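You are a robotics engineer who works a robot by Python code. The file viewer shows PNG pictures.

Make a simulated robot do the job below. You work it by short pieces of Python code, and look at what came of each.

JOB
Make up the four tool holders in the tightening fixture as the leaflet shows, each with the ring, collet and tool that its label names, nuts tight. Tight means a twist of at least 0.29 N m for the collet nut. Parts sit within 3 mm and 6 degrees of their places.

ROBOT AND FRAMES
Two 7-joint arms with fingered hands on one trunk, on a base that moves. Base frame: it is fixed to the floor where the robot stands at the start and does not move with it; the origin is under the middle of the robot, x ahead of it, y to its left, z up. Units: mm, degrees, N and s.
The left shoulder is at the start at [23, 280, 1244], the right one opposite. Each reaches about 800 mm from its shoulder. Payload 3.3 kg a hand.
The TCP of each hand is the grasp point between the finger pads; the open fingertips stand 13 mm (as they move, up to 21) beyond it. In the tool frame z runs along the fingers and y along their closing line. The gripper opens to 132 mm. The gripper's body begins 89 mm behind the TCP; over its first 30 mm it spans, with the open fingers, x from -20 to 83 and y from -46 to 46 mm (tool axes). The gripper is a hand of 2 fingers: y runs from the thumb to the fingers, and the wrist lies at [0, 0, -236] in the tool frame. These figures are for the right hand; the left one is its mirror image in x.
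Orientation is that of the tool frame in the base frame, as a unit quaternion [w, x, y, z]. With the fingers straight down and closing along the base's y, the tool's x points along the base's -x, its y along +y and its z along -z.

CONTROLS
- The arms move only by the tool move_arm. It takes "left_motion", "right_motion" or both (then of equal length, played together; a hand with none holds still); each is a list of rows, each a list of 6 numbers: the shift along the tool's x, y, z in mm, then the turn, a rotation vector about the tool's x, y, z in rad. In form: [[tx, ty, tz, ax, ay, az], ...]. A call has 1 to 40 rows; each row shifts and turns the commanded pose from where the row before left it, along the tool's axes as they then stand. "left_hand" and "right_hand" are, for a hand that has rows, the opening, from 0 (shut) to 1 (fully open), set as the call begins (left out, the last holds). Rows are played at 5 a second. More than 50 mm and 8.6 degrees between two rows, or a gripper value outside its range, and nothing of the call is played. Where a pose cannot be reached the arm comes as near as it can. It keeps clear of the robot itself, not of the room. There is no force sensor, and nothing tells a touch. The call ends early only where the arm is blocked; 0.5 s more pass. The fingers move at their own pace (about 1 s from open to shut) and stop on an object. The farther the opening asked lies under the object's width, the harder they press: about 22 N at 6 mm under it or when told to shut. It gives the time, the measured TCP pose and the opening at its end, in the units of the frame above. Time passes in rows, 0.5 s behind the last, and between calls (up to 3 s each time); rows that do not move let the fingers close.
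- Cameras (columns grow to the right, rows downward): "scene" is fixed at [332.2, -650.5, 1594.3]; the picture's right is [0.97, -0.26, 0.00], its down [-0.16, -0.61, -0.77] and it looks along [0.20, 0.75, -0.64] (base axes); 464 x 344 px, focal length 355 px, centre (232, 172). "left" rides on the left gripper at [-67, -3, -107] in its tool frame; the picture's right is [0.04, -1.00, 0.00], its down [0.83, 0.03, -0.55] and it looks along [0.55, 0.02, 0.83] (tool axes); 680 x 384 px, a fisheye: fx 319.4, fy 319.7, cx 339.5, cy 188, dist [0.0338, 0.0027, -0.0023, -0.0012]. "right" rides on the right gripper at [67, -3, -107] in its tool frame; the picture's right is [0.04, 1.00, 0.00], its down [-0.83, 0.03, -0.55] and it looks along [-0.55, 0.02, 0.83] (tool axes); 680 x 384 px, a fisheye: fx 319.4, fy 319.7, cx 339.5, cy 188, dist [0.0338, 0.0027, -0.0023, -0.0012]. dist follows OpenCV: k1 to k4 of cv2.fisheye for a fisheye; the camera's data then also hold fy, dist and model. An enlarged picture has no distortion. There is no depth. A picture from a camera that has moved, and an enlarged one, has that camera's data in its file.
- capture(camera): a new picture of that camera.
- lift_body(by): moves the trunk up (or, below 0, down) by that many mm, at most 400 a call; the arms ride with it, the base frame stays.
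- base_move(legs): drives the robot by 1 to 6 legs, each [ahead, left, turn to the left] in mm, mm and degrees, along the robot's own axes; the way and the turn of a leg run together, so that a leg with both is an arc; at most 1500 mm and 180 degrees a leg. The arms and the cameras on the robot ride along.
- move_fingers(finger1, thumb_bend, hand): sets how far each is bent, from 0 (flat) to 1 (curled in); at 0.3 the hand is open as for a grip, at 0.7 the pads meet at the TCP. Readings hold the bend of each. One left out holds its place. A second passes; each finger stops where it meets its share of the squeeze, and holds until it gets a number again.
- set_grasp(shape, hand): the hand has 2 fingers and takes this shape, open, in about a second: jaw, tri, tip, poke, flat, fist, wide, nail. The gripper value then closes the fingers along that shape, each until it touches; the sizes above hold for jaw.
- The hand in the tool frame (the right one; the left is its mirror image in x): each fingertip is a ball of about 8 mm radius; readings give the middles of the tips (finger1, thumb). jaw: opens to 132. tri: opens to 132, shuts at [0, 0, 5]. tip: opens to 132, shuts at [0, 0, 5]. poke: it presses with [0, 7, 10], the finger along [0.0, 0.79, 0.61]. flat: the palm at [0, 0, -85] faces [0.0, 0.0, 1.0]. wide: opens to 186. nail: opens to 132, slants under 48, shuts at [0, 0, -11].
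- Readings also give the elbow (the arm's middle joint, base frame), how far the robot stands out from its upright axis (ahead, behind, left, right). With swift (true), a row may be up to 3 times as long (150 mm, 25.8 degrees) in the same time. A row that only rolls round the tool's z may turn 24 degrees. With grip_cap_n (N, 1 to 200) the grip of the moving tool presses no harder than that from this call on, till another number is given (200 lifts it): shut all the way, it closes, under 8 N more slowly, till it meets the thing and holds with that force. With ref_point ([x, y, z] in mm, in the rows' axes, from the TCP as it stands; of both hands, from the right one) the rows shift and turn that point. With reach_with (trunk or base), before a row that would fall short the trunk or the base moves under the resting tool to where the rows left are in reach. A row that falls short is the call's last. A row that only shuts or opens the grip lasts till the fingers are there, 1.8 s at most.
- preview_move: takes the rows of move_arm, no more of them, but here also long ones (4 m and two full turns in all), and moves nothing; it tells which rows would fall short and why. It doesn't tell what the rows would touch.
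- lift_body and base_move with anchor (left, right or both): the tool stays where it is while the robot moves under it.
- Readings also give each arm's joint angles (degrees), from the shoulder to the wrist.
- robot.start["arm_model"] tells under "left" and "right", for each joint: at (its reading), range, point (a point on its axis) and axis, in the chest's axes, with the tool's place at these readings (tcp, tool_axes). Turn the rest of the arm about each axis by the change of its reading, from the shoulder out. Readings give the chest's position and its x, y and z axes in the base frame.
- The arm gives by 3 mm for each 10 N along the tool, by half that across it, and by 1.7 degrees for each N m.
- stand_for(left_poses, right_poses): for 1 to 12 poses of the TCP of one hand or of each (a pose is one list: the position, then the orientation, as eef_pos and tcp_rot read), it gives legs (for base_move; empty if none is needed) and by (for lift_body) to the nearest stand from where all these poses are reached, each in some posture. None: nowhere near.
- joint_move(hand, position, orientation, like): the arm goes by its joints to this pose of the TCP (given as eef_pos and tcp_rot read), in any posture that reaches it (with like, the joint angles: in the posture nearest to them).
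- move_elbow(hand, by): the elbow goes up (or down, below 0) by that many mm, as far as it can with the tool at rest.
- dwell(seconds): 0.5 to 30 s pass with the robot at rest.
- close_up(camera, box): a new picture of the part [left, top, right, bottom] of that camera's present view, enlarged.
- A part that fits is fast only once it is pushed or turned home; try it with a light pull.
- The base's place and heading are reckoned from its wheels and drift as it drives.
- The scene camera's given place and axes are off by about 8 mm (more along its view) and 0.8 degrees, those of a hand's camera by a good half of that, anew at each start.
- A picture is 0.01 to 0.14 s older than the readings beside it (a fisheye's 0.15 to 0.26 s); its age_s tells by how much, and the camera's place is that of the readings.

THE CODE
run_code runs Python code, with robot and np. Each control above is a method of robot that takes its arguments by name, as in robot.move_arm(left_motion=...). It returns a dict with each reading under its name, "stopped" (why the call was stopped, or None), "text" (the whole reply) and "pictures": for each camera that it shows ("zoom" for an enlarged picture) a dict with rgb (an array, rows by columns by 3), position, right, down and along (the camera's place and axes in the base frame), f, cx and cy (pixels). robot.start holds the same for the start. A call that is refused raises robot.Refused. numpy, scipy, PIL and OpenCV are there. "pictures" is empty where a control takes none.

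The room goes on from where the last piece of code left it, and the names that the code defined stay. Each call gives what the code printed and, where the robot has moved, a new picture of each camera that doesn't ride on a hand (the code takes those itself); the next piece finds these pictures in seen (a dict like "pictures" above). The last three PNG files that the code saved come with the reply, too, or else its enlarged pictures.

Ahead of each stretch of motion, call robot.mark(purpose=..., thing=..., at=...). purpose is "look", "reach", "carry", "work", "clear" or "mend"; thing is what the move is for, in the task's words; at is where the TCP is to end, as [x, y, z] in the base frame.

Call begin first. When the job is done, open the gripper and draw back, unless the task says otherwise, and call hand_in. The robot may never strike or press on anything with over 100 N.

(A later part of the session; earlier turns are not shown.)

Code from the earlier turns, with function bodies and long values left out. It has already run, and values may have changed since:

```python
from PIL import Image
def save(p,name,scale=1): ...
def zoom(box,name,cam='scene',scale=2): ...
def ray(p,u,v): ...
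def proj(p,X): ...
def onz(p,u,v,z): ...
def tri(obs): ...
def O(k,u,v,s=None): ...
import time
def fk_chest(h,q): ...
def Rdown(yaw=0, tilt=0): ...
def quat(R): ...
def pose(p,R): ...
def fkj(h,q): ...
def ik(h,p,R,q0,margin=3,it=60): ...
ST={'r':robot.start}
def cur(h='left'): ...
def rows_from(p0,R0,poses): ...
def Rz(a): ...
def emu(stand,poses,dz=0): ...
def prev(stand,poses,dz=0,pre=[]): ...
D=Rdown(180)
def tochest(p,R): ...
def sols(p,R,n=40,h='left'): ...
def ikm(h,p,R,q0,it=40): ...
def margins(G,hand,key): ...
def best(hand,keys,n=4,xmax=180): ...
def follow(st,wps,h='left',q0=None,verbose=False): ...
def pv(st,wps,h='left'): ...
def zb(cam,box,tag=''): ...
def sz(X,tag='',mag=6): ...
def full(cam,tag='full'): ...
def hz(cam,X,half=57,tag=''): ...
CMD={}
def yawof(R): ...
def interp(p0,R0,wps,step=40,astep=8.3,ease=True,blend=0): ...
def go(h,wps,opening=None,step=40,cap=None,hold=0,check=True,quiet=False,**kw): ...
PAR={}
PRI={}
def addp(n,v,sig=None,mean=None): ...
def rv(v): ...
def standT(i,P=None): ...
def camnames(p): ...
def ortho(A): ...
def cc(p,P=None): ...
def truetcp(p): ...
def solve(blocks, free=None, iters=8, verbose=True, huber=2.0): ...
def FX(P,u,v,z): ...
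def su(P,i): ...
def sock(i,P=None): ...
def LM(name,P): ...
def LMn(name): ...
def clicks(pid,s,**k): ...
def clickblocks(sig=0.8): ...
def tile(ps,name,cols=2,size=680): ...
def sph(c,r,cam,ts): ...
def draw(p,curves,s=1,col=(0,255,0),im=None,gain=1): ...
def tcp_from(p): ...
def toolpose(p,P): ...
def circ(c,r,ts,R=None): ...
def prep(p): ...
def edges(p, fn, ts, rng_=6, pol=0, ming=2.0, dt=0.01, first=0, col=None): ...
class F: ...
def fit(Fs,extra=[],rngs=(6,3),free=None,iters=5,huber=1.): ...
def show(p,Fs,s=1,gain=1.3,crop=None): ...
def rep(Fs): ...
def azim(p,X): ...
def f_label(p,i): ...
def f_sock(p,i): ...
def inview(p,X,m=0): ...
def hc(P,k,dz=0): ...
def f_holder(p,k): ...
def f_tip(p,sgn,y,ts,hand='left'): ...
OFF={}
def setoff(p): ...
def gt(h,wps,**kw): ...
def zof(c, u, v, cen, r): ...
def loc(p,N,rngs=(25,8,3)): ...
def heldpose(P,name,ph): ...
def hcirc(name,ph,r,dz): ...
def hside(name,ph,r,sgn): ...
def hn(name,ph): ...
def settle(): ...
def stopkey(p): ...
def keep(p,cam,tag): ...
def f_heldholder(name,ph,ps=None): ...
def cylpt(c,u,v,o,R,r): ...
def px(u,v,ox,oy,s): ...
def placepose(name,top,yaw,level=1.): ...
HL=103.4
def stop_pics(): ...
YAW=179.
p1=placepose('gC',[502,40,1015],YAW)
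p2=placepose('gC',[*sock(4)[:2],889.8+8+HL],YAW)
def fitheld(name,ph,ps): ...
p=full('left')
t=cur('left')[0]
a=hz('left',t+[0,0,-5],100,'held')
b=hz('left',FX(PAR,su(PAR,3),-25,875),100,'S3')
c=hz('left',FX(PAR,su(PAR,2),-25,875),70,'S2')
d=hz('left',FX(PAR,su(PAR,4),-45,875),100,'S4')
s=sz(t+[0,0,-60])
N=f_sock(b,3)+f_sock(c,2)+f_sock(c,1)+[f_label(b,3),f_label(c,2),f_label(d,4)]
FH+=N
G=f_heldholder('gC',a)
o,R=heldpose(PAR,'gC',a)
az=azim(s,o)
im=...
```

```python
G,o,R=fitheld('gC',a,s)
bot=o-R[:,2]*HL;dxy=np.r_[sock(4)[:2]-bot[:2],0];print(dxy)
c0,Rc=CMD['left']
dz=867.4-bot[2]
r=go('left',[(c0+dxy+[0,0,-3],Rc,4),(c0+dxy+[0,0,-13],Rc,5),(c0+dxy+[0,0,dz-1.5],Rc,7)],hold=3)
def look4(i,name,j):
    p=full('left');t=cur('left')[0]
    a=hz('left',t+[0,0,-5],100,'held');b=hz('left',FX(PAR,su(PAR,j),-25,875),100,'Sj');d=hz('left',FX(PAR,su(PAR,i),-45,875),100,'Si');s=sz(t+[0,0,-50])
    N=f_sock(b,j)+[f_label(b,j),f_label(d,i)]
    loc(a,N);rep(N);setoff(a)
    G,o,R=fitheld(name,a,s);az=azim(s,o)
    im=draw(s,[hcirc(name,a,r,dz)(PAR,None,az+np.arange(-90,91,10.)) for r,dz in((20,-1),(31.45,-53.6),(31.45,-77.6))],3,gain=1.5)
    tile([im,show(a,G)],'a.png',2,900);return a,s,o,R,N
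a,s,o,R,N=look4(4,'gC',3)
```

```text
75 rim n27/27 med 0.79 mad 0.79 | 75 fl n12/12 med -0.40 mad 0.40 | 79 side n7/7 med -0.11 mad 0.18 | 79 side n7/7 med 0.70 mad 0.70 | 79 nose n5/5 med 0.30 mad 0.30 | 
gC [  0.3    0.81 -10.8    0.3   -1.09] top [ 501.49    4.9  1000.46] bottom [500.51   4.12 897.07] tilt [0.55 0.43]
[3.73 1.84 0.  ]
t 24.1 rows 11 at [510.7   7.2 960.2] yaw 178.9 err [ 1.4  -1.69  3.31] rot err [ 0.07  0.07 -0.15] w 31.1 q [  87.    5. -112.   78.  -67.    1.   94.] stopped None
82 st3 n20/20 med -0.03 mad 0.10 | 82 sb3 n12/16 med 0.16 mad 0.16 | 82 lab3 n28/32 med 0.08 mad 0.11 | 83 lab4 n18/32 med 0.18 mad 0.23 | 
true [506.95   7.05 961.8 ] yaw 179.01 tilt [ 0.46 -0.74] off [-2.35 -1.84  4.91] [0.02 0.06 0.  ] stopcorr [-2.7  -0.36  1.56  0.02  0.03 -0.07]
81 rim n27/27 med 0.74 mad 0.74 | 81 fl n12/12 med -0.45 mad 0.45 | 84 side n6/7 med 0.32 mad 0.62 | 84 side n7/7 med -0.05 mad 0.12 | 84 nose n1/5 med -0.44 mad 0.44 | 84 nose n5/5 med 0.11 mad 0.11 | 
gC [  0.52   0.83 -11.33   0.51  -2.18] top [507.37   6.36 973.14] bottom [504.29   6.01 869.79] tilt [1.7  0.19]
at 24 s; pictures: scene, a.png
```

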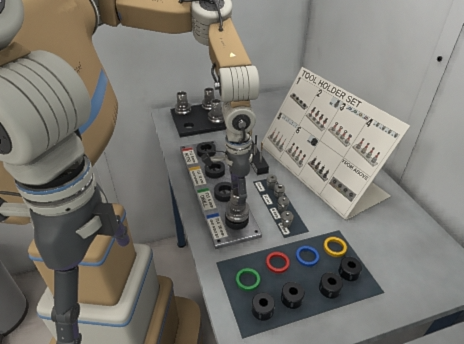

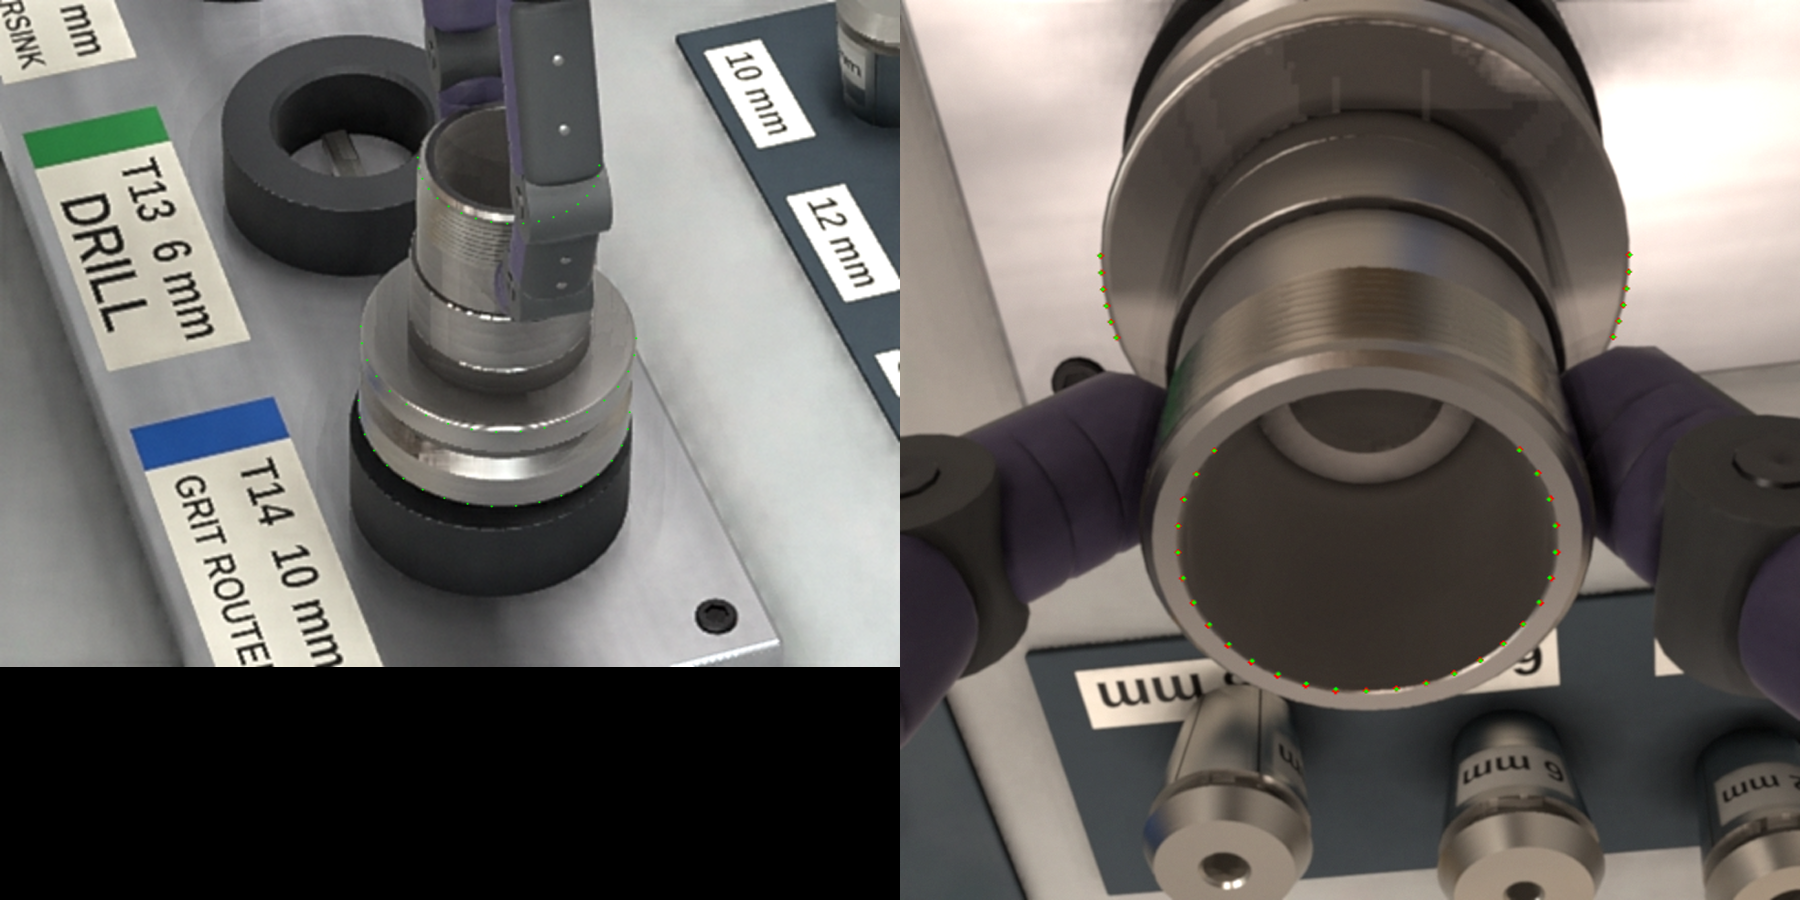

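```python
robot.mark(purpose='work',thing='tool holder',at=[504,6,958])
c0,Rc=CMD['left']
r=go('left',[(c0+[-3.5,-0.4,-1],Rc,2)],hold=3)
a,s,o,R,N=look4(4,'gC',3)
```

```text
t 25.4 rows 6 at [507.2   7.6 958.5] yaw 178.9 err [ 1.4  -0.89  2.61] rot err [ 0.07  0.07 -0.15] w 31.1 q [  87.    5. -112.   80.  -67.   -0.   94.] stopped None
87 st3 n3/20 med 0.37 mad 1.78 | 87 sb3 n13/16 med 1.38 mad 1.38 | 87 lab3 n21/32 med 0.04 mad 0.08 | 88 lab4 n8/32 med 0.28 mad 0.28 | 
true [507.26   7.79 959.45] yaw 178.99 tilt [ 0.52 -0.76] off [ 1.45 -0.7   3.56] [ 0.    0.   -0.02] stopcorr [ 1.11  0.74  1.2   0.02 -0.03  0.02]
86 rim n27/27 med 0.09 mad 0.41 | 86 fl n12/12 med -1.05 mad 1.05 | 89 side n5/7 med -0.78 mad 0.95 | 89 side n4/7 med 0.14 mad 0.14 | 89 nose n4/5 med -1.42 mad 1.42 | 89 nose n4/5 med 0.50 mad 2.12 | 
gC [ -0.31   0.39 -11.38  -0.1   -0.54] top [506.83   7.55 970.83] bottom [506.81   6.02 867.44] tilt [0.01 0.85]
at 25 s; pictures: scene, a.png
```

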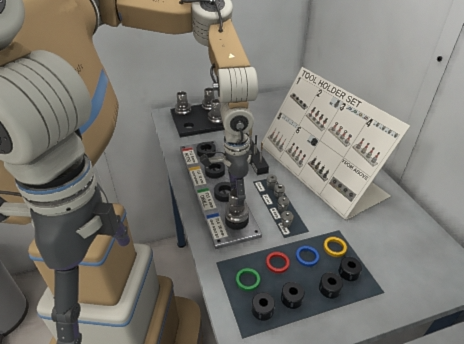

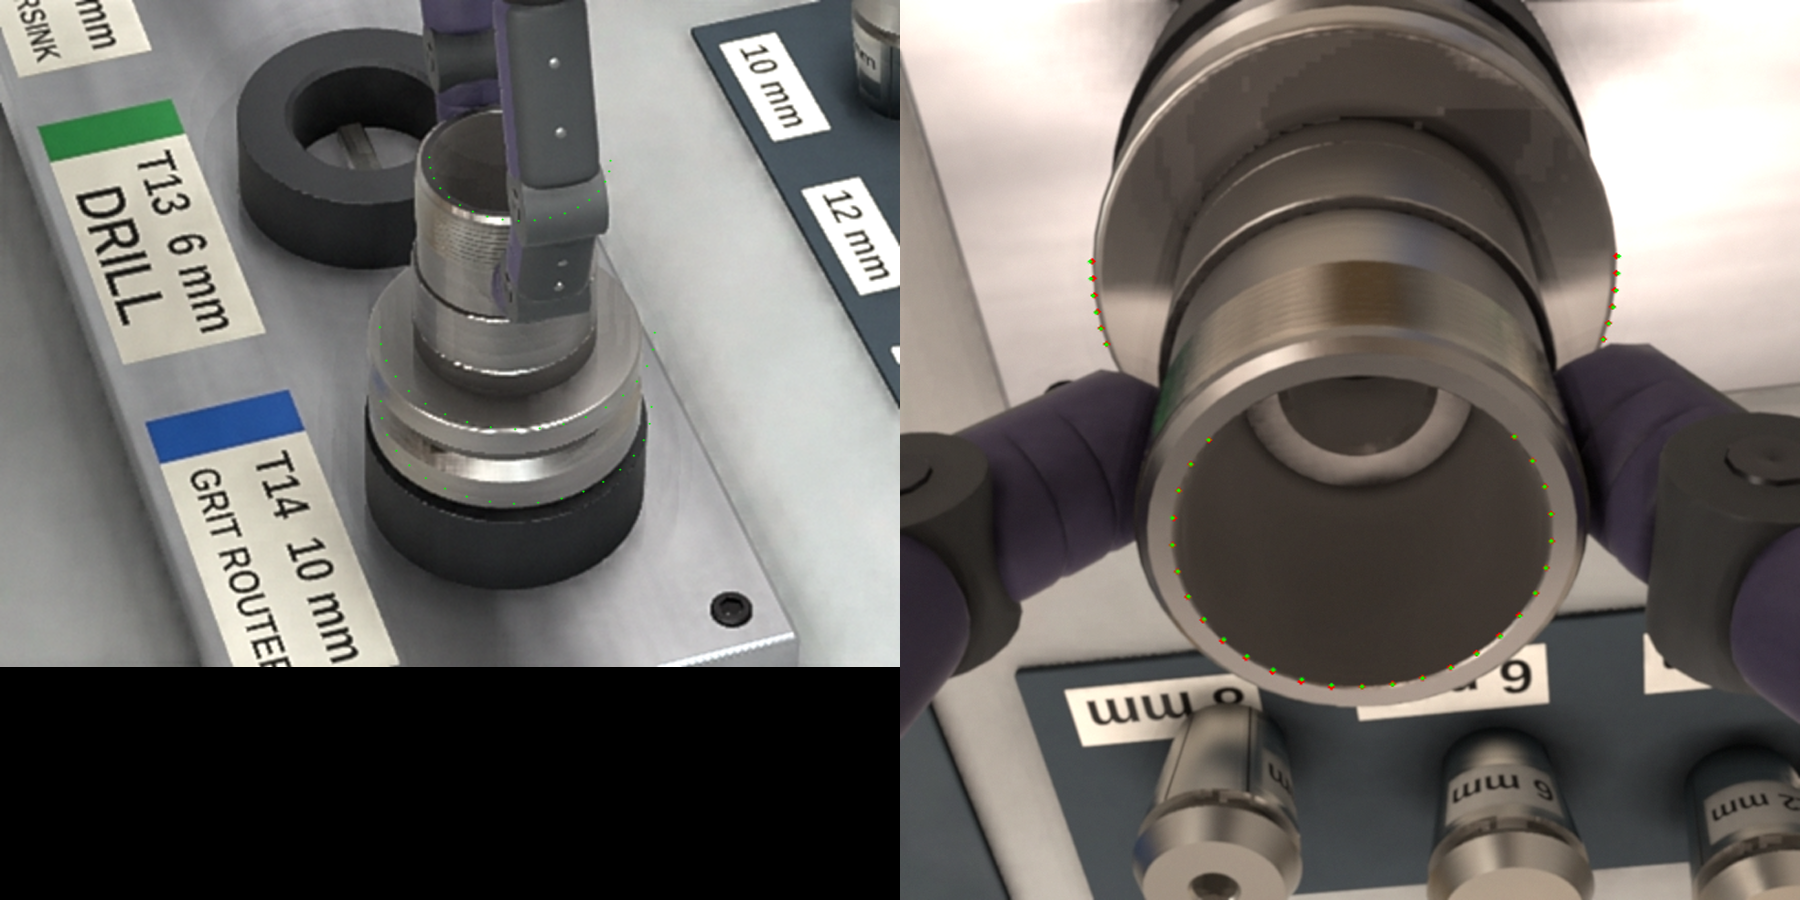

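```python
def score(N):
    s=0
    for f in N:
        f.meas(3)
        if len(f.t):s+=np.exp(-(f.res(PAR)*f.sig/0.7)**2).sum()
    return s/sum(len(f.ts) for f in N)
def multi(N,name,starts,rngs=(9,4)):
    best=None
    for s0 in starts:
        PAR[name][:]=s0;fit(N,rngs=rngs,free=lambda n:n==name,iters=3);sc=score(N)
        if best is None or sc>best[0]:best=(sc,PAR[name].copy())
    PAR[name][:]=best[1];fit(N,rngs=(3,),free=lambda n:n==name);return score(N)
def loc(p,N,spread=2.5):
    camnames(p);k=stopkey(p);h=p['cam'];PRI[k][1][:3]=np.maximum(PRI[k][1][:3],3)
    st=[np.zeros(6)]
    if h in OFF and p.get('cmd') is not None:
        R,t=standT(p['stand']);c=np.r_[R.T@(p['cmd'][0]+OFF[h][0]-t)-p['tcp'][0],0,0,0]
    else:c=np.zeros(6)
    st+=[c]+[c+np.r_[d,0,0,0]*spread for d in([1,0,0],[-1,0,0],[0,1,0],[0,-1,0],[0,0,1],[0,0,-1])]
    sc=multi(N,k,st);print('loc score %.2f'%sc,end=' ');return sc
OFF['left']=(np.array([-3,-1.5,3.]),np.eye(3))
t0=time.time();loc(a,N);rep(N);setoff(a);print(time.time()-t0)
G,o,R=fitheld('gC',a,s)
```

```text
loc score 0.70 87 st3 n20/20 med -0.01 mad 0.11 | 87 sb3 n10/16 med 0.11 mad 0.11 | 87 lab3 n28/32 med 0.06 mad 0.12 | 88 lab4 n18/32 med 0.07 mad 0.22 | 
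true [503.31   7.51 959.45] yaw 178.97 tilt [ 0.53 -0.75] off [-2.5  -0.98  3.56] [ 0.01 -0.   -0.03] stopcorr [-2.85  0.46  1.21  0.03 -0.03  0.  ]
0.8565261363983154
86 rim n27/27 med 0.87 mad 0.87 | 86 fl n12/12 med -0.49 mad 0.49 | 89 side n6/7 med 0.76 mad 1.40 | 89 side n4/7 med -0.62 mad 0.62 | 89 nose n1/5 med -2.16 mad 2.16 | 89 nose n5/5 med 0.23 mad 0.23 | 
gC [  0.11   0.46 -10.89  -0.05  -0.46] top [503.31   7.19 970.35] bottom [503.44   5.76 866.96] tilt [-0.07  0.8 ]
at 25 s; pictures: none, as the robot has not moved
```

```python
OFFL={'left':[(np.array([452,518,1000.]),np.array([-1.1,-0.4,1.3])),(np.array([504,6,975.]),np.array([-3.3,-1.4,2.3]))]}
def offat(h,p):
    L=OFFL[h];w=np.array([1/(np.sum((q-p)**2)+60**2) for q,_ in L]);return (w[:,None]*np.array([o for _,o in L])).sum(0)/w.sum()
def gw(h,wps,**kw):
    r=go(h,[(np.array(w[0],float)-offat(h,np.array(w[0],float)),w[1])+tuple(w[2:]) for w in wps],**kw)
    OFF[h]=(offat(h,CMD[h][0]),np.eye(3));return r
robot.mark(purpose='clear',thing='tool holder',at=[504,6,1005])
r=go('left',[],opening=0.5,hold=1)
robot.mark(purpose='reach',thing='tool holder',at=[*PAR['HD'],941])
r=gw('left',[([504,8,995],D,30),([510,60,1015],D,45),([555,470,1010],D,48),([*PAR['HD'],985],D,35),([*PAR['HD'],941],D,22)],hold=4)
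def lookgrasp(k,others):
    p=full('left');a=hz('left',hc(PAR,k,-10),100,k);b=hz('left',[485,300,875],70,'S12')
    N=f_holder(a,k)+f_sock(b,1)+[f_label(b,1)]
    loc(a,N);rep(N);t,R=setoff(a);print('centring',PAR['H'+k]-t[:2]);save(p,'a.png',1.2);tile([show(a,N),show(b,N)],'b.png');return a,N,t
s4=sz(sock(4)+[0,0,40]);save(s4,'c.png',2)
a,N,t=lookgrasp('D','')
```

```text
t 26.6 rows 1 at [506.4   6.5 957.3] yaw 179.1 err [ 0.6  -1.99  1.41] rot err [-0.16  0.08  0.08] w 66.6 q [  86.    5. -112.   79.  -67.   -0.   94.] stopped None
t 31.7 rows 22 at [563.3 525.1 939.6] yaw -180.0 err [ 0.63 -0.81 -0.04] rot err [-0.23 -0.11  0.  ] w 66.6 q [  87.   78. -123.   77.  -55.    7.   21.] stopped None
loc score 0.58 92 rimD n30/30 med 0.17 mad 0.50 | 92 flD n12/12 med -0.22 mad 0.22 | 93 st1 n16/20 med -0.08 mad 0.21 | 93 sb1 n11/16 med -0.34 mad 0.43 | 93 lab1 n23/32 med -0.27 mad 0.27 | 
true [561.04 526.59 939.62] yaw 179.98 tilt [ 0.06 -0.27] off [-1.63  0.68 -0.02] [-0.27 -0.06 -0.02] stopcorr [-0.53  2.95  1.43  0.02  0.08 -0.09]
centring [ 0.39 -1.15]
at 32 s; pictures: scene, c.png, a.png, b.png
```

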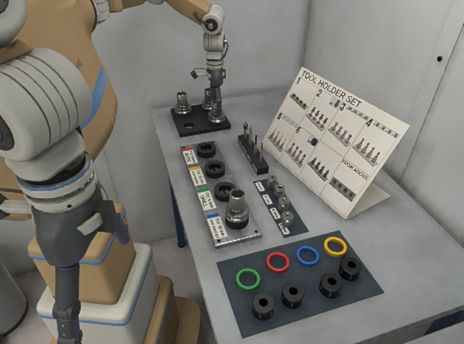

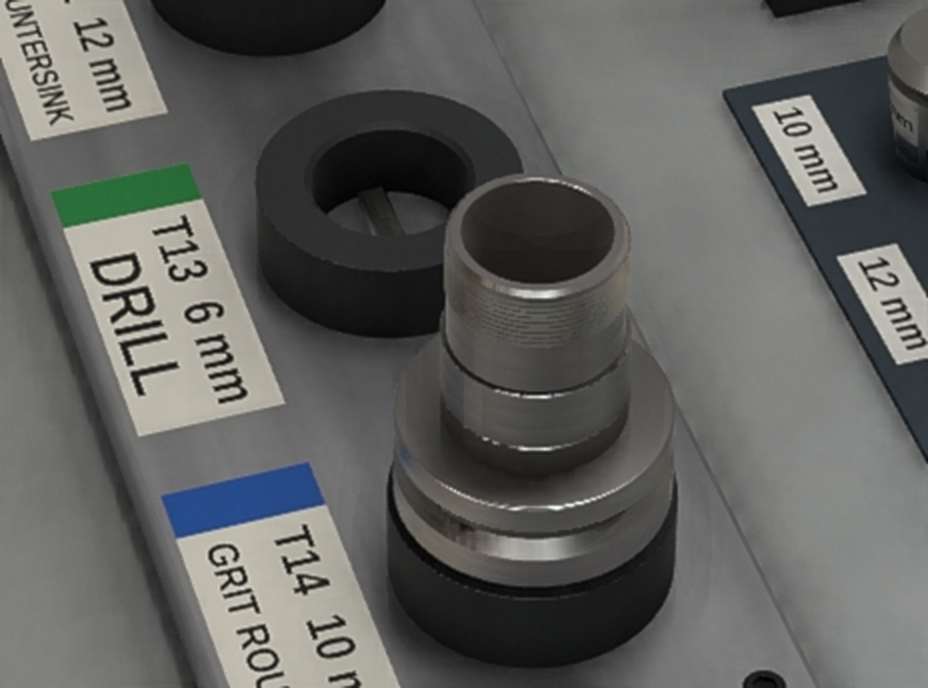

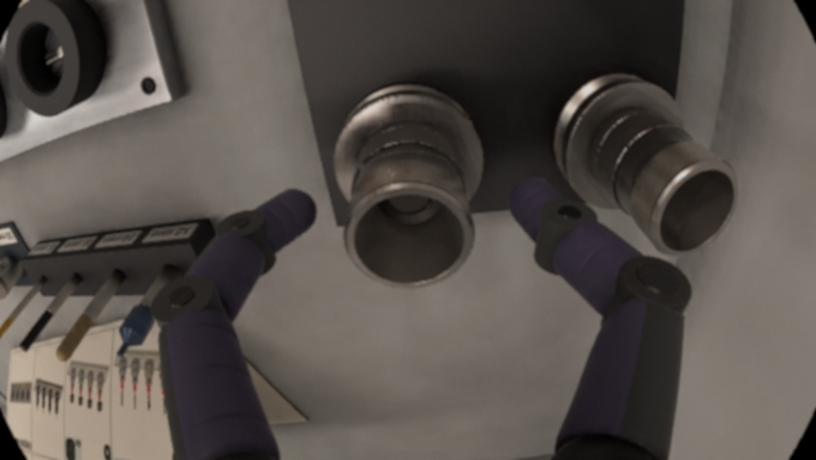

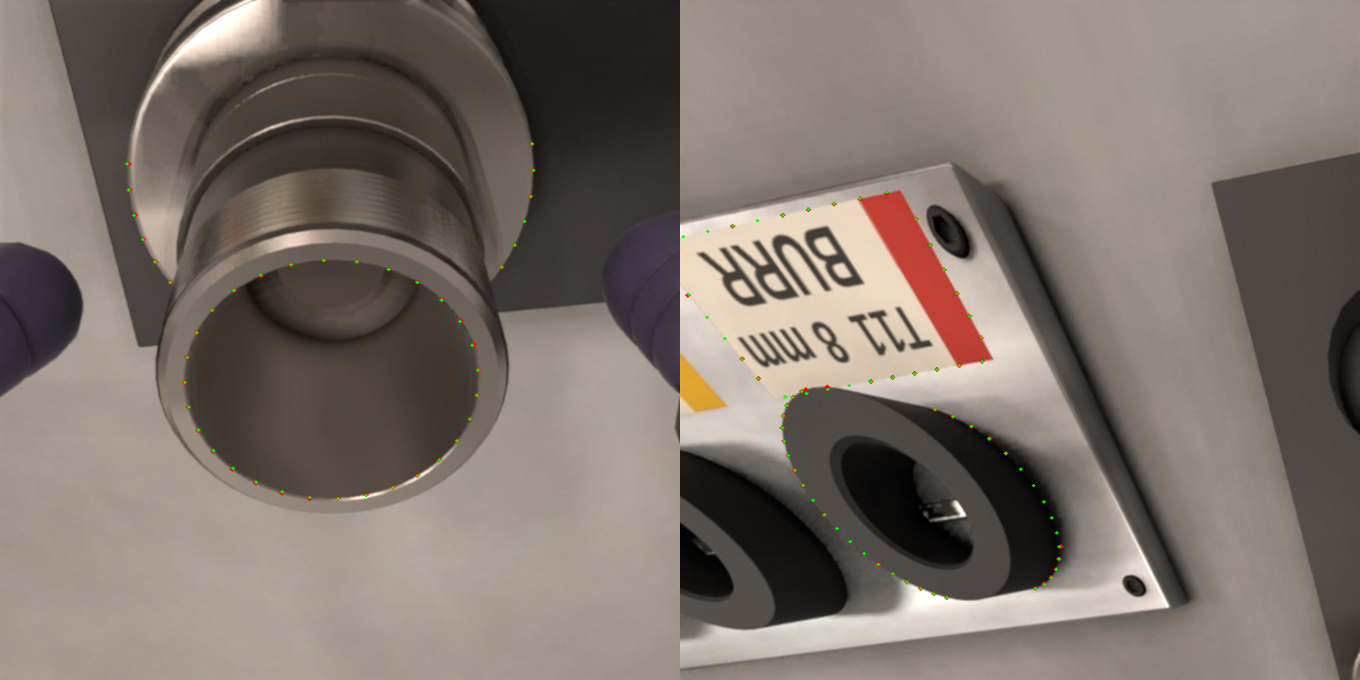

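```python
FH+=N
def grablift(k,name,i):
    t,_=truetcp(a);c0,Rc=CMD['left'];d=np.r_[PAR['H'+k]-t[:2],0]
    r=go('left',[(c0+d,Rc)],opening=0,hold=4)
    robot.mark(purpose='carry',thing='tool holder',at=[*sock(i)[:2],958])
    r=go('left',[(c0+d+[0,0,63],Rc,18)],hold=4);print(r['left_fingertips'])
    addp(name,[0,0.5,-12.5,0,0],[3,3,3,3,3])
    p=full('left');t=cur('left')[0]
    ah=hz('left',t+[0,0,-5],100,'held');b=hz('left',[485,300,875],70,'S12');s=sz(t+[0,0,-50])
    N=f_sock(b,1)+[f_label(b,1)]+f_sock(b,2)
    loc(ah,N);rep(N);setoff(ah)
    G,o,R=fitheld(name,ah,s);az=azim(s,o)
    im=draw(s,[hcirc(name,ah,r,dz)(PAR,None,az+np.arange(-90,91,10.)) for r,dz in((20,-1),(31.45,-53.6),(31.45,-77.6))],4,gain=1.5)
    u,v=(proj(cc(s),o-R[:,2]*60)[0]*4).astype(int);ox,oy=max(u-400,0),max(v-450,0)
    Image.fromarray(im[oy:oy+900,ox:ox+800]).save('a.png');return ah,s,o,R,ox,oy
a,s,o,R,ox,oy=grablift('D','gD',3)
```

```text
t 33.2 rows 5 at [564.4 524.4 939.8] yaw -180.0 err [ 1.34 -0.36  0.16] rot err [-0.23 -0.11  0.  ] w 34.0 q [  87.   78. -123.   76.  -55.    7.   21.] stopped None
t 35.1 rows 9 at [ 564.1  524.8 1003.7] yaw -180.0 err [1.04 0.04 1.06] rot err [-0.23 -0.11  0.  ] w 32.8 q [  98.   84. -116.   82.  -72.    4.   19.] stopped None
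[[-0.3, 23.3, 4.8], [0.2, -24.4, 4.6]]
loc score 0.66 96 st1 n20/20 med -0.09 mad 0.11 | 96 sb1 n14/16 med 0.26 mad 0.46 | 96 lab1 n20/32 med -0.18 mad 0.20 | 96 st2 n14/20 med -0.09 mad 0.24 | 96 sb2 n16/16 med -0.29 mad 0.33 | 
true [ 562.95  524.   1004.7 ] yaw -180.00 tilt [ 0.07 -0.19] off [-0.11 -0.76  2.06] [-0.19 -0.07  0.  ] stopcorr [-0.88  1.06  2.41  0.02  0.   -0.04]
95 rim n27/27 med -0.21 mad 0.52 | 95 fl n11/12 med -0.82 mad 0.82 | 97 side n7/7 med 0.17 mad 0.19 | 97 side n7/7 med 0.06 mad 0.28 | 97 nose n5/5 med -1.55 mad 1.55 | 97 nose n5/5 med -0.52 mad 0.52 | 
gD [ -1.17   0.07 -13.36   0.7    0.14] top [ 561.76  523.98 1018.06] bottom [562.14 524.88 914.66] tilt [-0.21 -0.5 ]
at 35 s; pictures: scene, a.png
```

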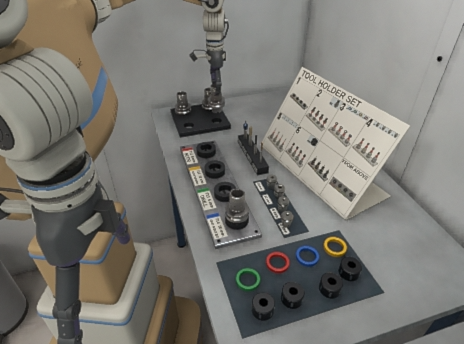

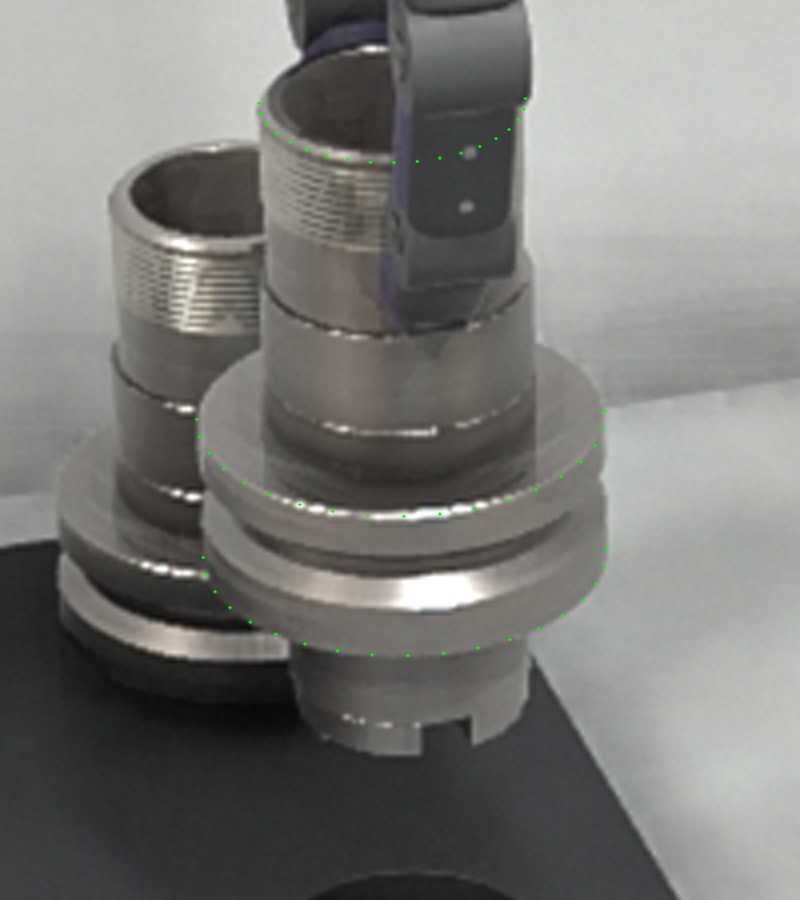

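```python
def slot(s,o,R,ox,oy,pts):
    az=[cylpt(cc(s),*px(u,v,ox,oy,4),o,R,18)[0] for u,v in pts];print('slot',az,np.mean(az));return -86.4-np.mean(az)
dy=slot(s,o,R,ox,oy,[(421,738),(472,732)])
def carryholder(name,i,yaw,via=[]):
    p1=placepose(name,[*(sock(i)[:2]+[0,35]),1015],yaw,.5);p2=placepose(name,[*sock(i)[:2],889.8+8+HL],yaw,.5)
    r=gw('left',via+[(*p1,45),(*p2,18)],hold=5)
OFFL['left'].append((np.array([562,524,980.]),np.array([-0.8,0,1.])))
carryholder('gD',3,180+dy)
a,s,o,R,N=look4(3,'gD',2);print(sock(3))
```

```text
slot [np.float64(-95.08149466043461), np.float64(-66.58392545224046)] -80.83271005633753
t 39.3 rows 17 at [501.4 117.4 987.3] yaw 174.6 err [0.06 0.58 1.58] rot err [-0.22  0.15  0.18] w 32.2 q [  89.   27. -109.  106.  -71.   -6.   92.] stopped None
loc score 0.70 100 st2 n20/20 med -0.01 mad 0.09 | 100 sb2 n11/16 med 0.11 mad 0.13 | 100 lab2 n26/32 med 0.12 mad 0.17 | 101 lab3 n20/32 med 0.04 mad 0.16 | 
true [498.14 115.68 988.41] yaw 174.60 tilt [-0.13 -0.61] off [-3.2  -1.14  2.69] [-0.27  0.02  0.16] stopcorr [-2.02 -1.19  1.56  0.01 -0.01  0.02]
99 rim n27/27 med -0.07 mad 0.46 | 99 fl n11/12 med -1.49 mad 1.49 | 102 side n7/7 med 0.04 mad 0.11 | 102 side n7/7 med -0.01 mad 0.02 | 102 nose n5/5 med -0.34 mad 0.34 | 102 nose n5/5 med 0.07 mad 0.07 | 
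gD [ -1.34   0.31 -12.82   0.82  -0.  ] top [ 496.81  115.64 1001.24] bottom [496.72 116.01 897.84] tilt [ 0.05 -0.21]
[497.26 115.73 889.82]
at 39 s; pictures: scene, a.png
```

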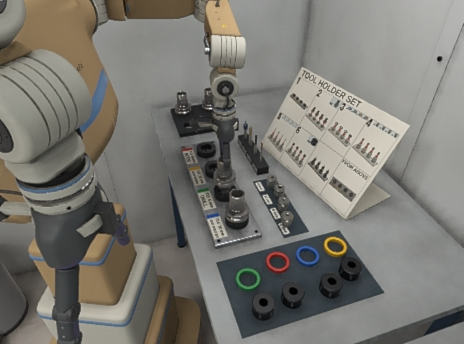

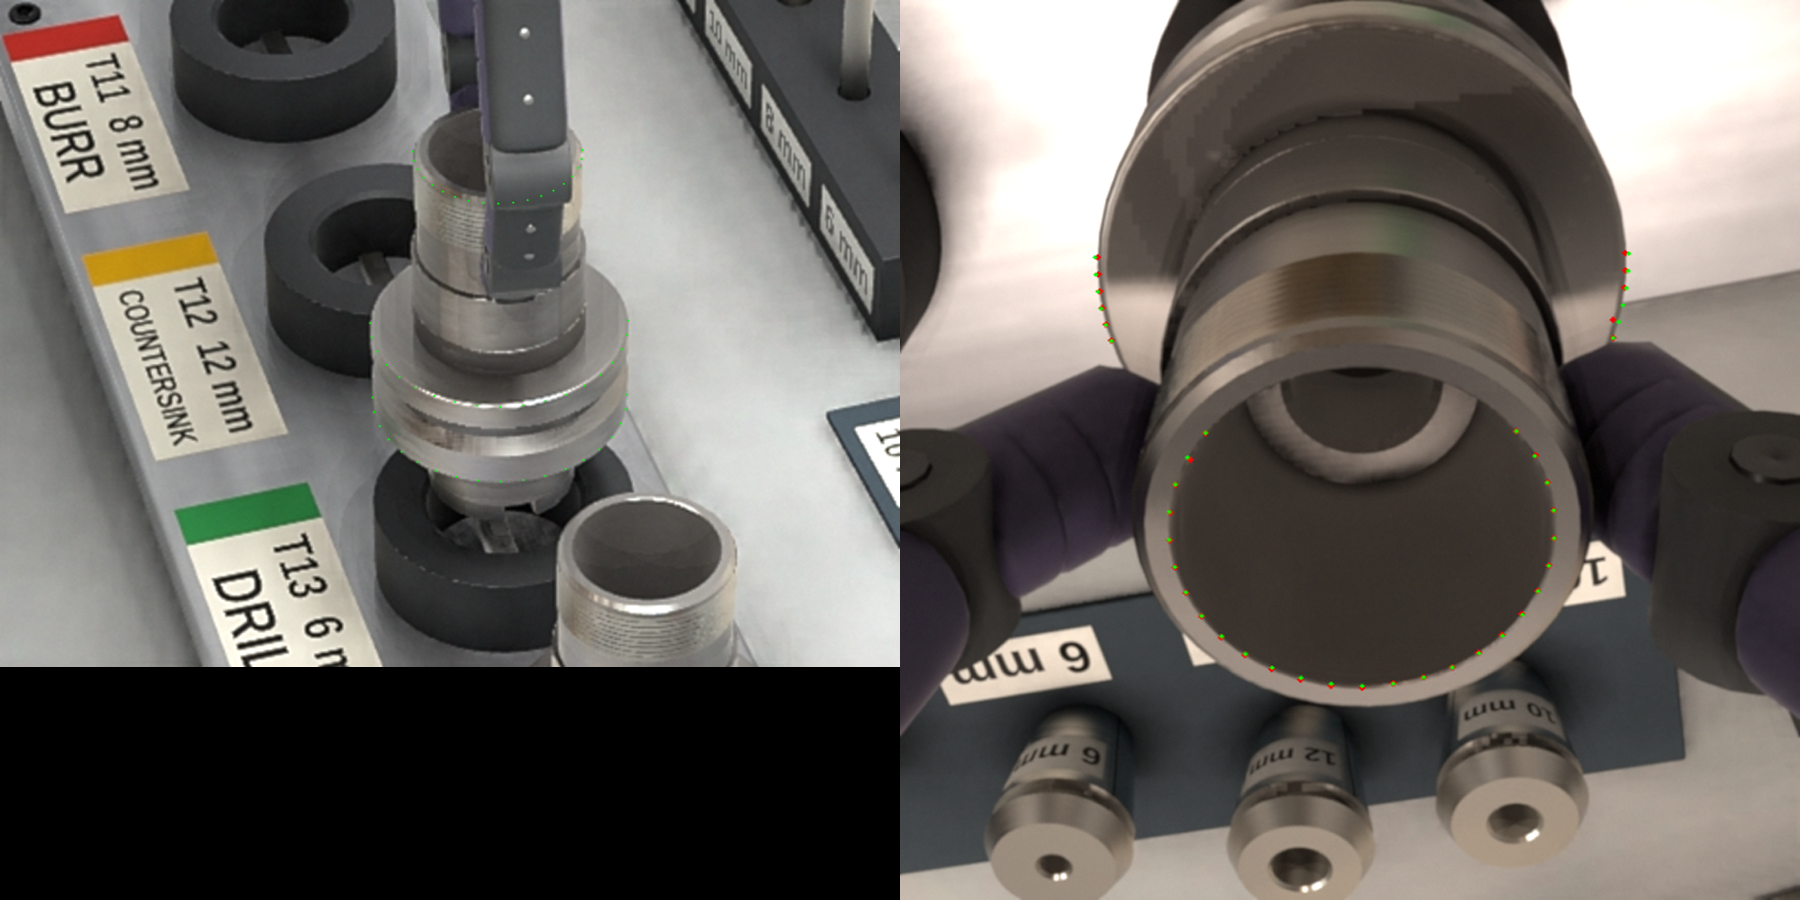

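```python
FH+=N;OFFL['left'].append((np.array([497,116,985.]),OFF['left'][0].copy()))
def lowerholder(i,o,R):
    bot=o-R[:,2]*HL;dxy=np.r_[sock(i)[:2]-(bot[:2]*.7+o[:2]*.3),0];dxy[0]-=.3;print(dxy)
    c0,Rc=CMD['left'];dz=867.2-bot[2]
    return go('left',[(c0+dxy+[0,0,-3],Rc,4),(c0+dxy+[0,0,-13],Rc,5),(c0+dxy+[0,0,dz-2],Rc,7)],hold=3)
lowerholder(3,o,R)
a,s,o,R,N=look4(3,'gD',2)
```

```text
[ 0.21 -0.17  0.  ]
t 41.4 rows 10 at [502.2 116.2 956.7] yaw 174.6 err [ 0.65 -0.45  3.62] rot err [-0.22  0.15  0.18] w 32.6 q [  85.   26. -110.  101.  -68.   -8.   89.] stopped None
loc score 0.72 105 st2 n20/20 med 0.02 mad 0.06 | 105 sb2 n13/16 med 0.08 mad 0.15 | 105 lab2 n26/32 med 0.13 mad 0.14 | 106 lab3 n21/32 med 0.11 mad 0.17 | 
true [499.15 116.01 957.49] yaw 174.62 tilt [-0.17 -0.58] off [-2.4  -0.64  4.41] [-0.24  0.06  0.19] stopcorr [-1.84 -1.05  1.3  -0.   -0.01 -0.04]
104 rim n27/27 med 0.51 mad 0.59 | 104 fl n12/12 med -0.41 mad 0.41 | 107 side n7/7 med 0.94 mad 0.98 | 107 side n7/7 med -0.01 mad 0.07 | 107 nose n2/5 med -0.38 mad 0.38 | 107 nose n5/5 med 0.24 mad 0.24 | 
gD [ -0.51   0.38 -12.65   0.74  -0.6 ] top [498.65 115.81 970.15] bottom [497.39 116.2  866.75] tilt [ 0.7  -0.22]
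at 41 s; pictures: scene, a.png
```

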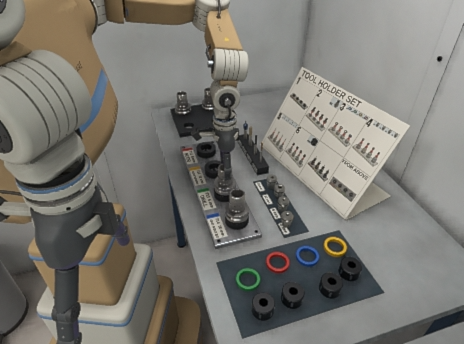

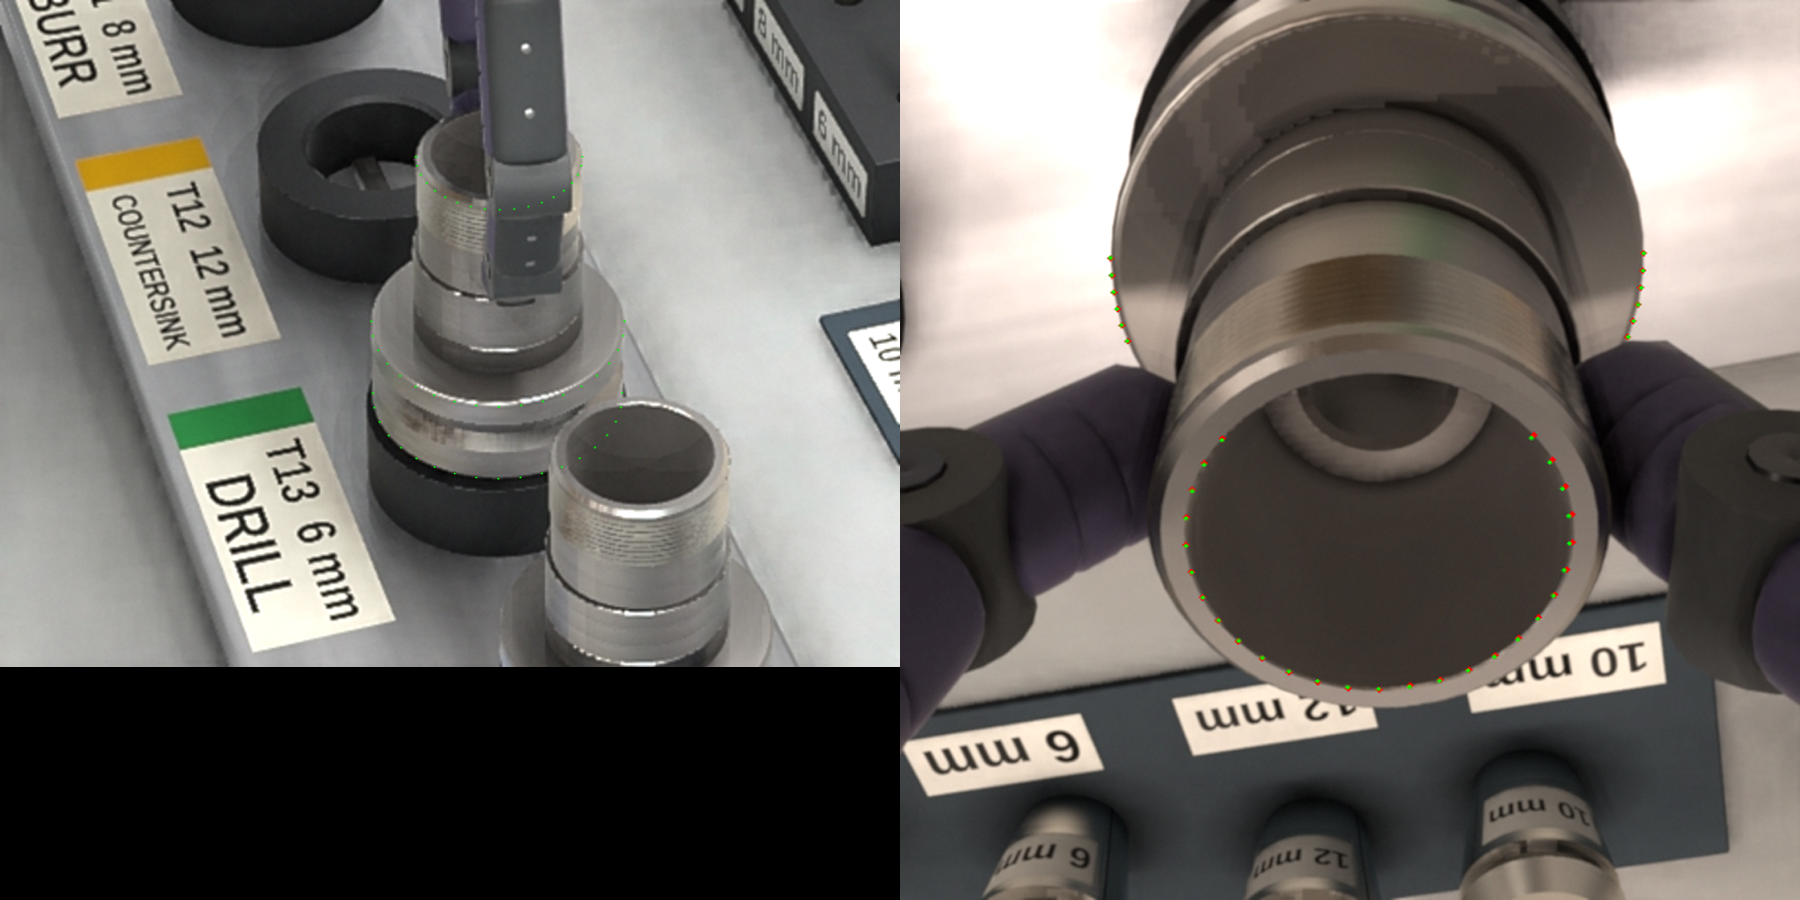

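```python
def nextholder(i,k,via):
    robot.mark(purpose='clear',thing='tool holder',at=[*sock(i)[:2],1000])
    r=go('left',[],opening=0.5,hold=1)
    robot.mark(purpose='reach',thing='tool holder',at=[*PAR['H'+k],941])
    Rc=CMD['left'][1]
    r=gw('left',[([*(sock(i)[:2]+[0,2]),995],Rc,30),([*(sock(i)[:2]+[-3,55]),1012],Rc,45)]+via+[([*PAR['H'+k],985],D,35),([*PAR['H'+k],941],D,22)],hold=4)
    print(r['left_elbow'])
    return lookgrasp(k,'')
a,N,t=nextholder(3,'A',[([448,570,1005],D,48)])
```

```text
t 42.6 rows 1 at [504.  116.  954.4] yaw 174.6 err [ 2.45 -0.65  1.32] rot err [-0.22  0.15  0.18] w 66.0 q [  85.   26. -110.  101.  -68.   -8.   88.] stopped None
t 47.7 rows 22 at [448.9 617.2 938.5] yaw -180.0 err [ 2.38 -1.34 -1.23] rot err [-0.11 -0.11  0.  ] w 66.2 q [  82.  101. -119.   84.  -53.    5.    5.] stopped None
[284.8, 584.2, 1364.0]
loc score 0.55 109 rimA n29/30 med 0.11 mad 0.43 | 109 flA n11/12 med -0.03 mad 0.07 | 110 st1 n18/20 med 0.06 mad 0.27 | 110 sb1 n16/16 med 0.55 mad 0.55 | 110 lab1 n21/32 med 0.11 mad 0.28 | 
true [447.19 618.05 939.95] yaw 180.00 tilt [-0.15 -0.14] off [ 0.67 -0.48  0.22] [-0.14  0.15 -0.  ] stopcorr [-1.4   1.61  1.32 -0.02  0.09 -0.05]
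centring [-1.8   0.17]
at 48 s; pictures: scene, a.png, b.png
```

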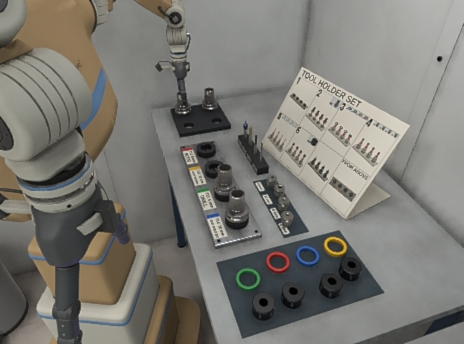

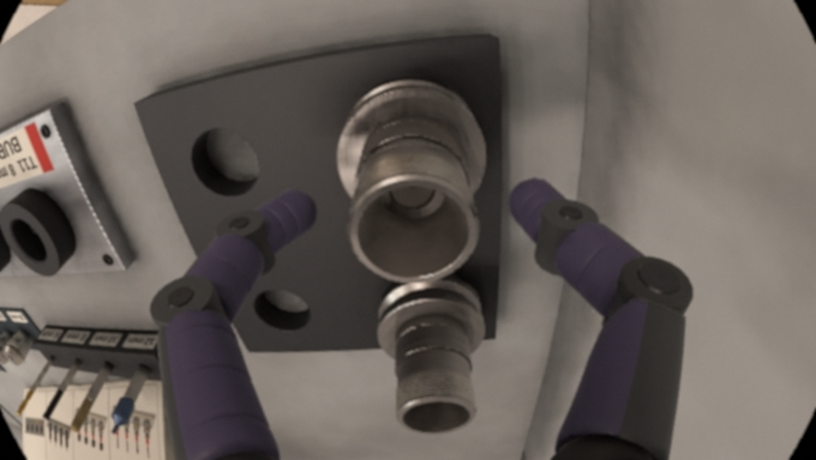

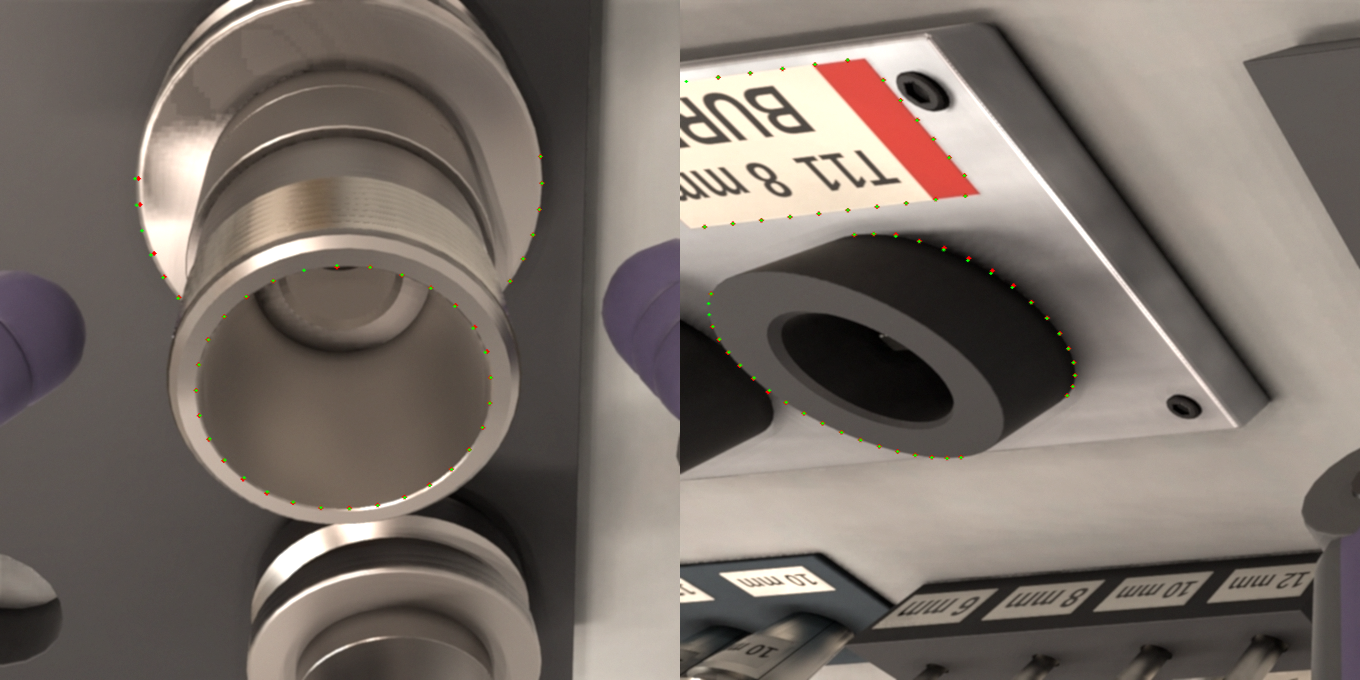

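```python
FH+=N;OFFL['left'].append((np.array([446,618,960.]),OFF['left'][0].copy()))
a,s,o,R,ox,oy=grablift('A','gA',2)
```

```text
t 49.2 rows 5 at [448.1 616.6 938. ] yaw -180.0 err [ 3.39 -2.11 -1.73] rot err [-0.11 -0.11  0.  ] w 34.6 q [  82.  101. -119.   84.  -53.    5.    5.] stopped None
t 51.1 rows 9 at [ 446.7  618.9 1005. ] yaw -180.0 err [1.99 0.19 2.27] rot err [-0.11 -0.11  0.  ] w 33.3 q [  82.  108. -101.   90.  -71.    3.    2.] stopped None
[[-0.3, 24.4, 4.9], [0.0, -25.5, 4.2]]
loc score 0.66 113 st1 n17/20 med 0.01 mad 0.13 | 113 sb1 n12/16 med 0.06 mad 0.42 | 113 lab1 n28/32 med -0.00 mad 0.22 | 113 st2 n15/20 med -0.03 mad 0.24 | 113 sb2 n16/16 med 0.40 mad 0.41 | 
true [ 444.61  619.12 1004.08] yaw -179.94 tilt [-0.03 -0.11] off [-0.11  0.41  1.35] [-0.11  0.03  0.06] stopcorr [-0.44  0.09 -0.1   0.07  0.    0.1 ]
112 rim n26/27 med 0.39 mad 0.50 | 112 fl n12/12 med -1.07 mad 1.07 | 114 side n7/7 med -0.38 mad 0.38 | 114 side n7/7 med 0.52 mad 0.52 | 114 nose n5/5 med -0.47 mad 0.47 | 114 nose n5/5 med 0.24 mad 0.24 | 
gA [ -0.16   0.33 -13.13   0.85  -0.28] top [ 444.45  618.82 1017.21] bottom [443.89 620.15 913.82] tilt [ 0.31 -0.74]
at 51 s; pictures: scene, a.png
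```

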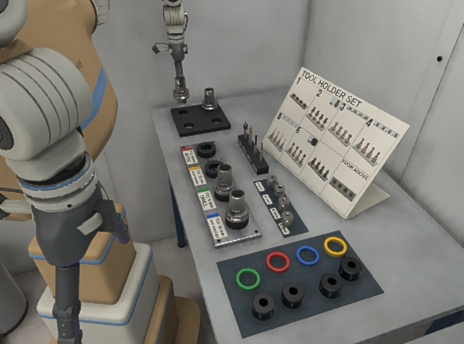

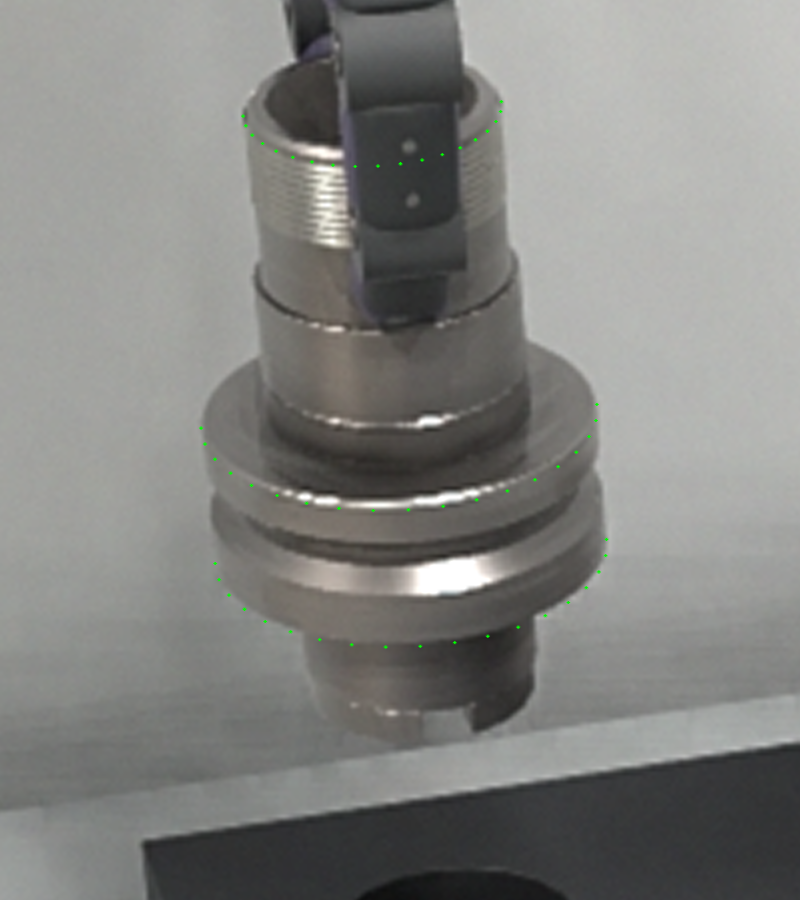

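```python
dy=slot(s,o,R,ox,oy,[(422,728),(471,722)])
carryholder('gA',2,180+dy)
a,s,o,R,N=look4(2,'gA',1);print(sock(2))
```

```text
slot [np.float64(-100.36431117189896), np.float64(-72.41562819517577)] -86.38996968353737
t 54.8 rows 17 at [496.2 227.3 985.6] yaw -180.0 err [ 3.16  0.6  -0.28] rot err [-0.15  0.03  0.01] w 32.6 q [  89.   49. -110.  120.  -72.  -11.   89.] stopped None
loc score 0.74 117 st1 n20/20 med 0.02 mad 0.11 | 117 sb1 n15/16 med 0.13 mad 0.15 | 117 lab1 n32/32 med 0.18 mad 0.21 | 118 lab2 n20/32 med 0.13 mad 0.17 | 
true [492.56 226.41 987.62] yaw -179.93 tilt [ 0.24 -0.54] off [-0.48 -0.29  1.75] [-0.12 -0.1   0.08] stopcorr [-1.58 -0.09  1.61  0.02 -0.    0.03]
116 rim n27/27 med 0.35 mad 0.67 | 116 fl n12/12 med -0.98 mad 0.98 | 119 side n7/7 med 0.16 mad 0.16 | 119 side n7/7 med -0.10 mad 0.13 | 119 nose n4/5 med 0.08 mad 0.26 | 119 nose n5/5 med -0.05 mad 0.17 | 
gA [ -0.13   0.34 -12.63   0.43   0.01] top [ 492.38  226.18 1000.25] bottom [492.83 225.97 896.86] tilt [-0.25  0.11]
[490.28 225.5  889.82]
at 55 s; pictures: scene, a.png
```

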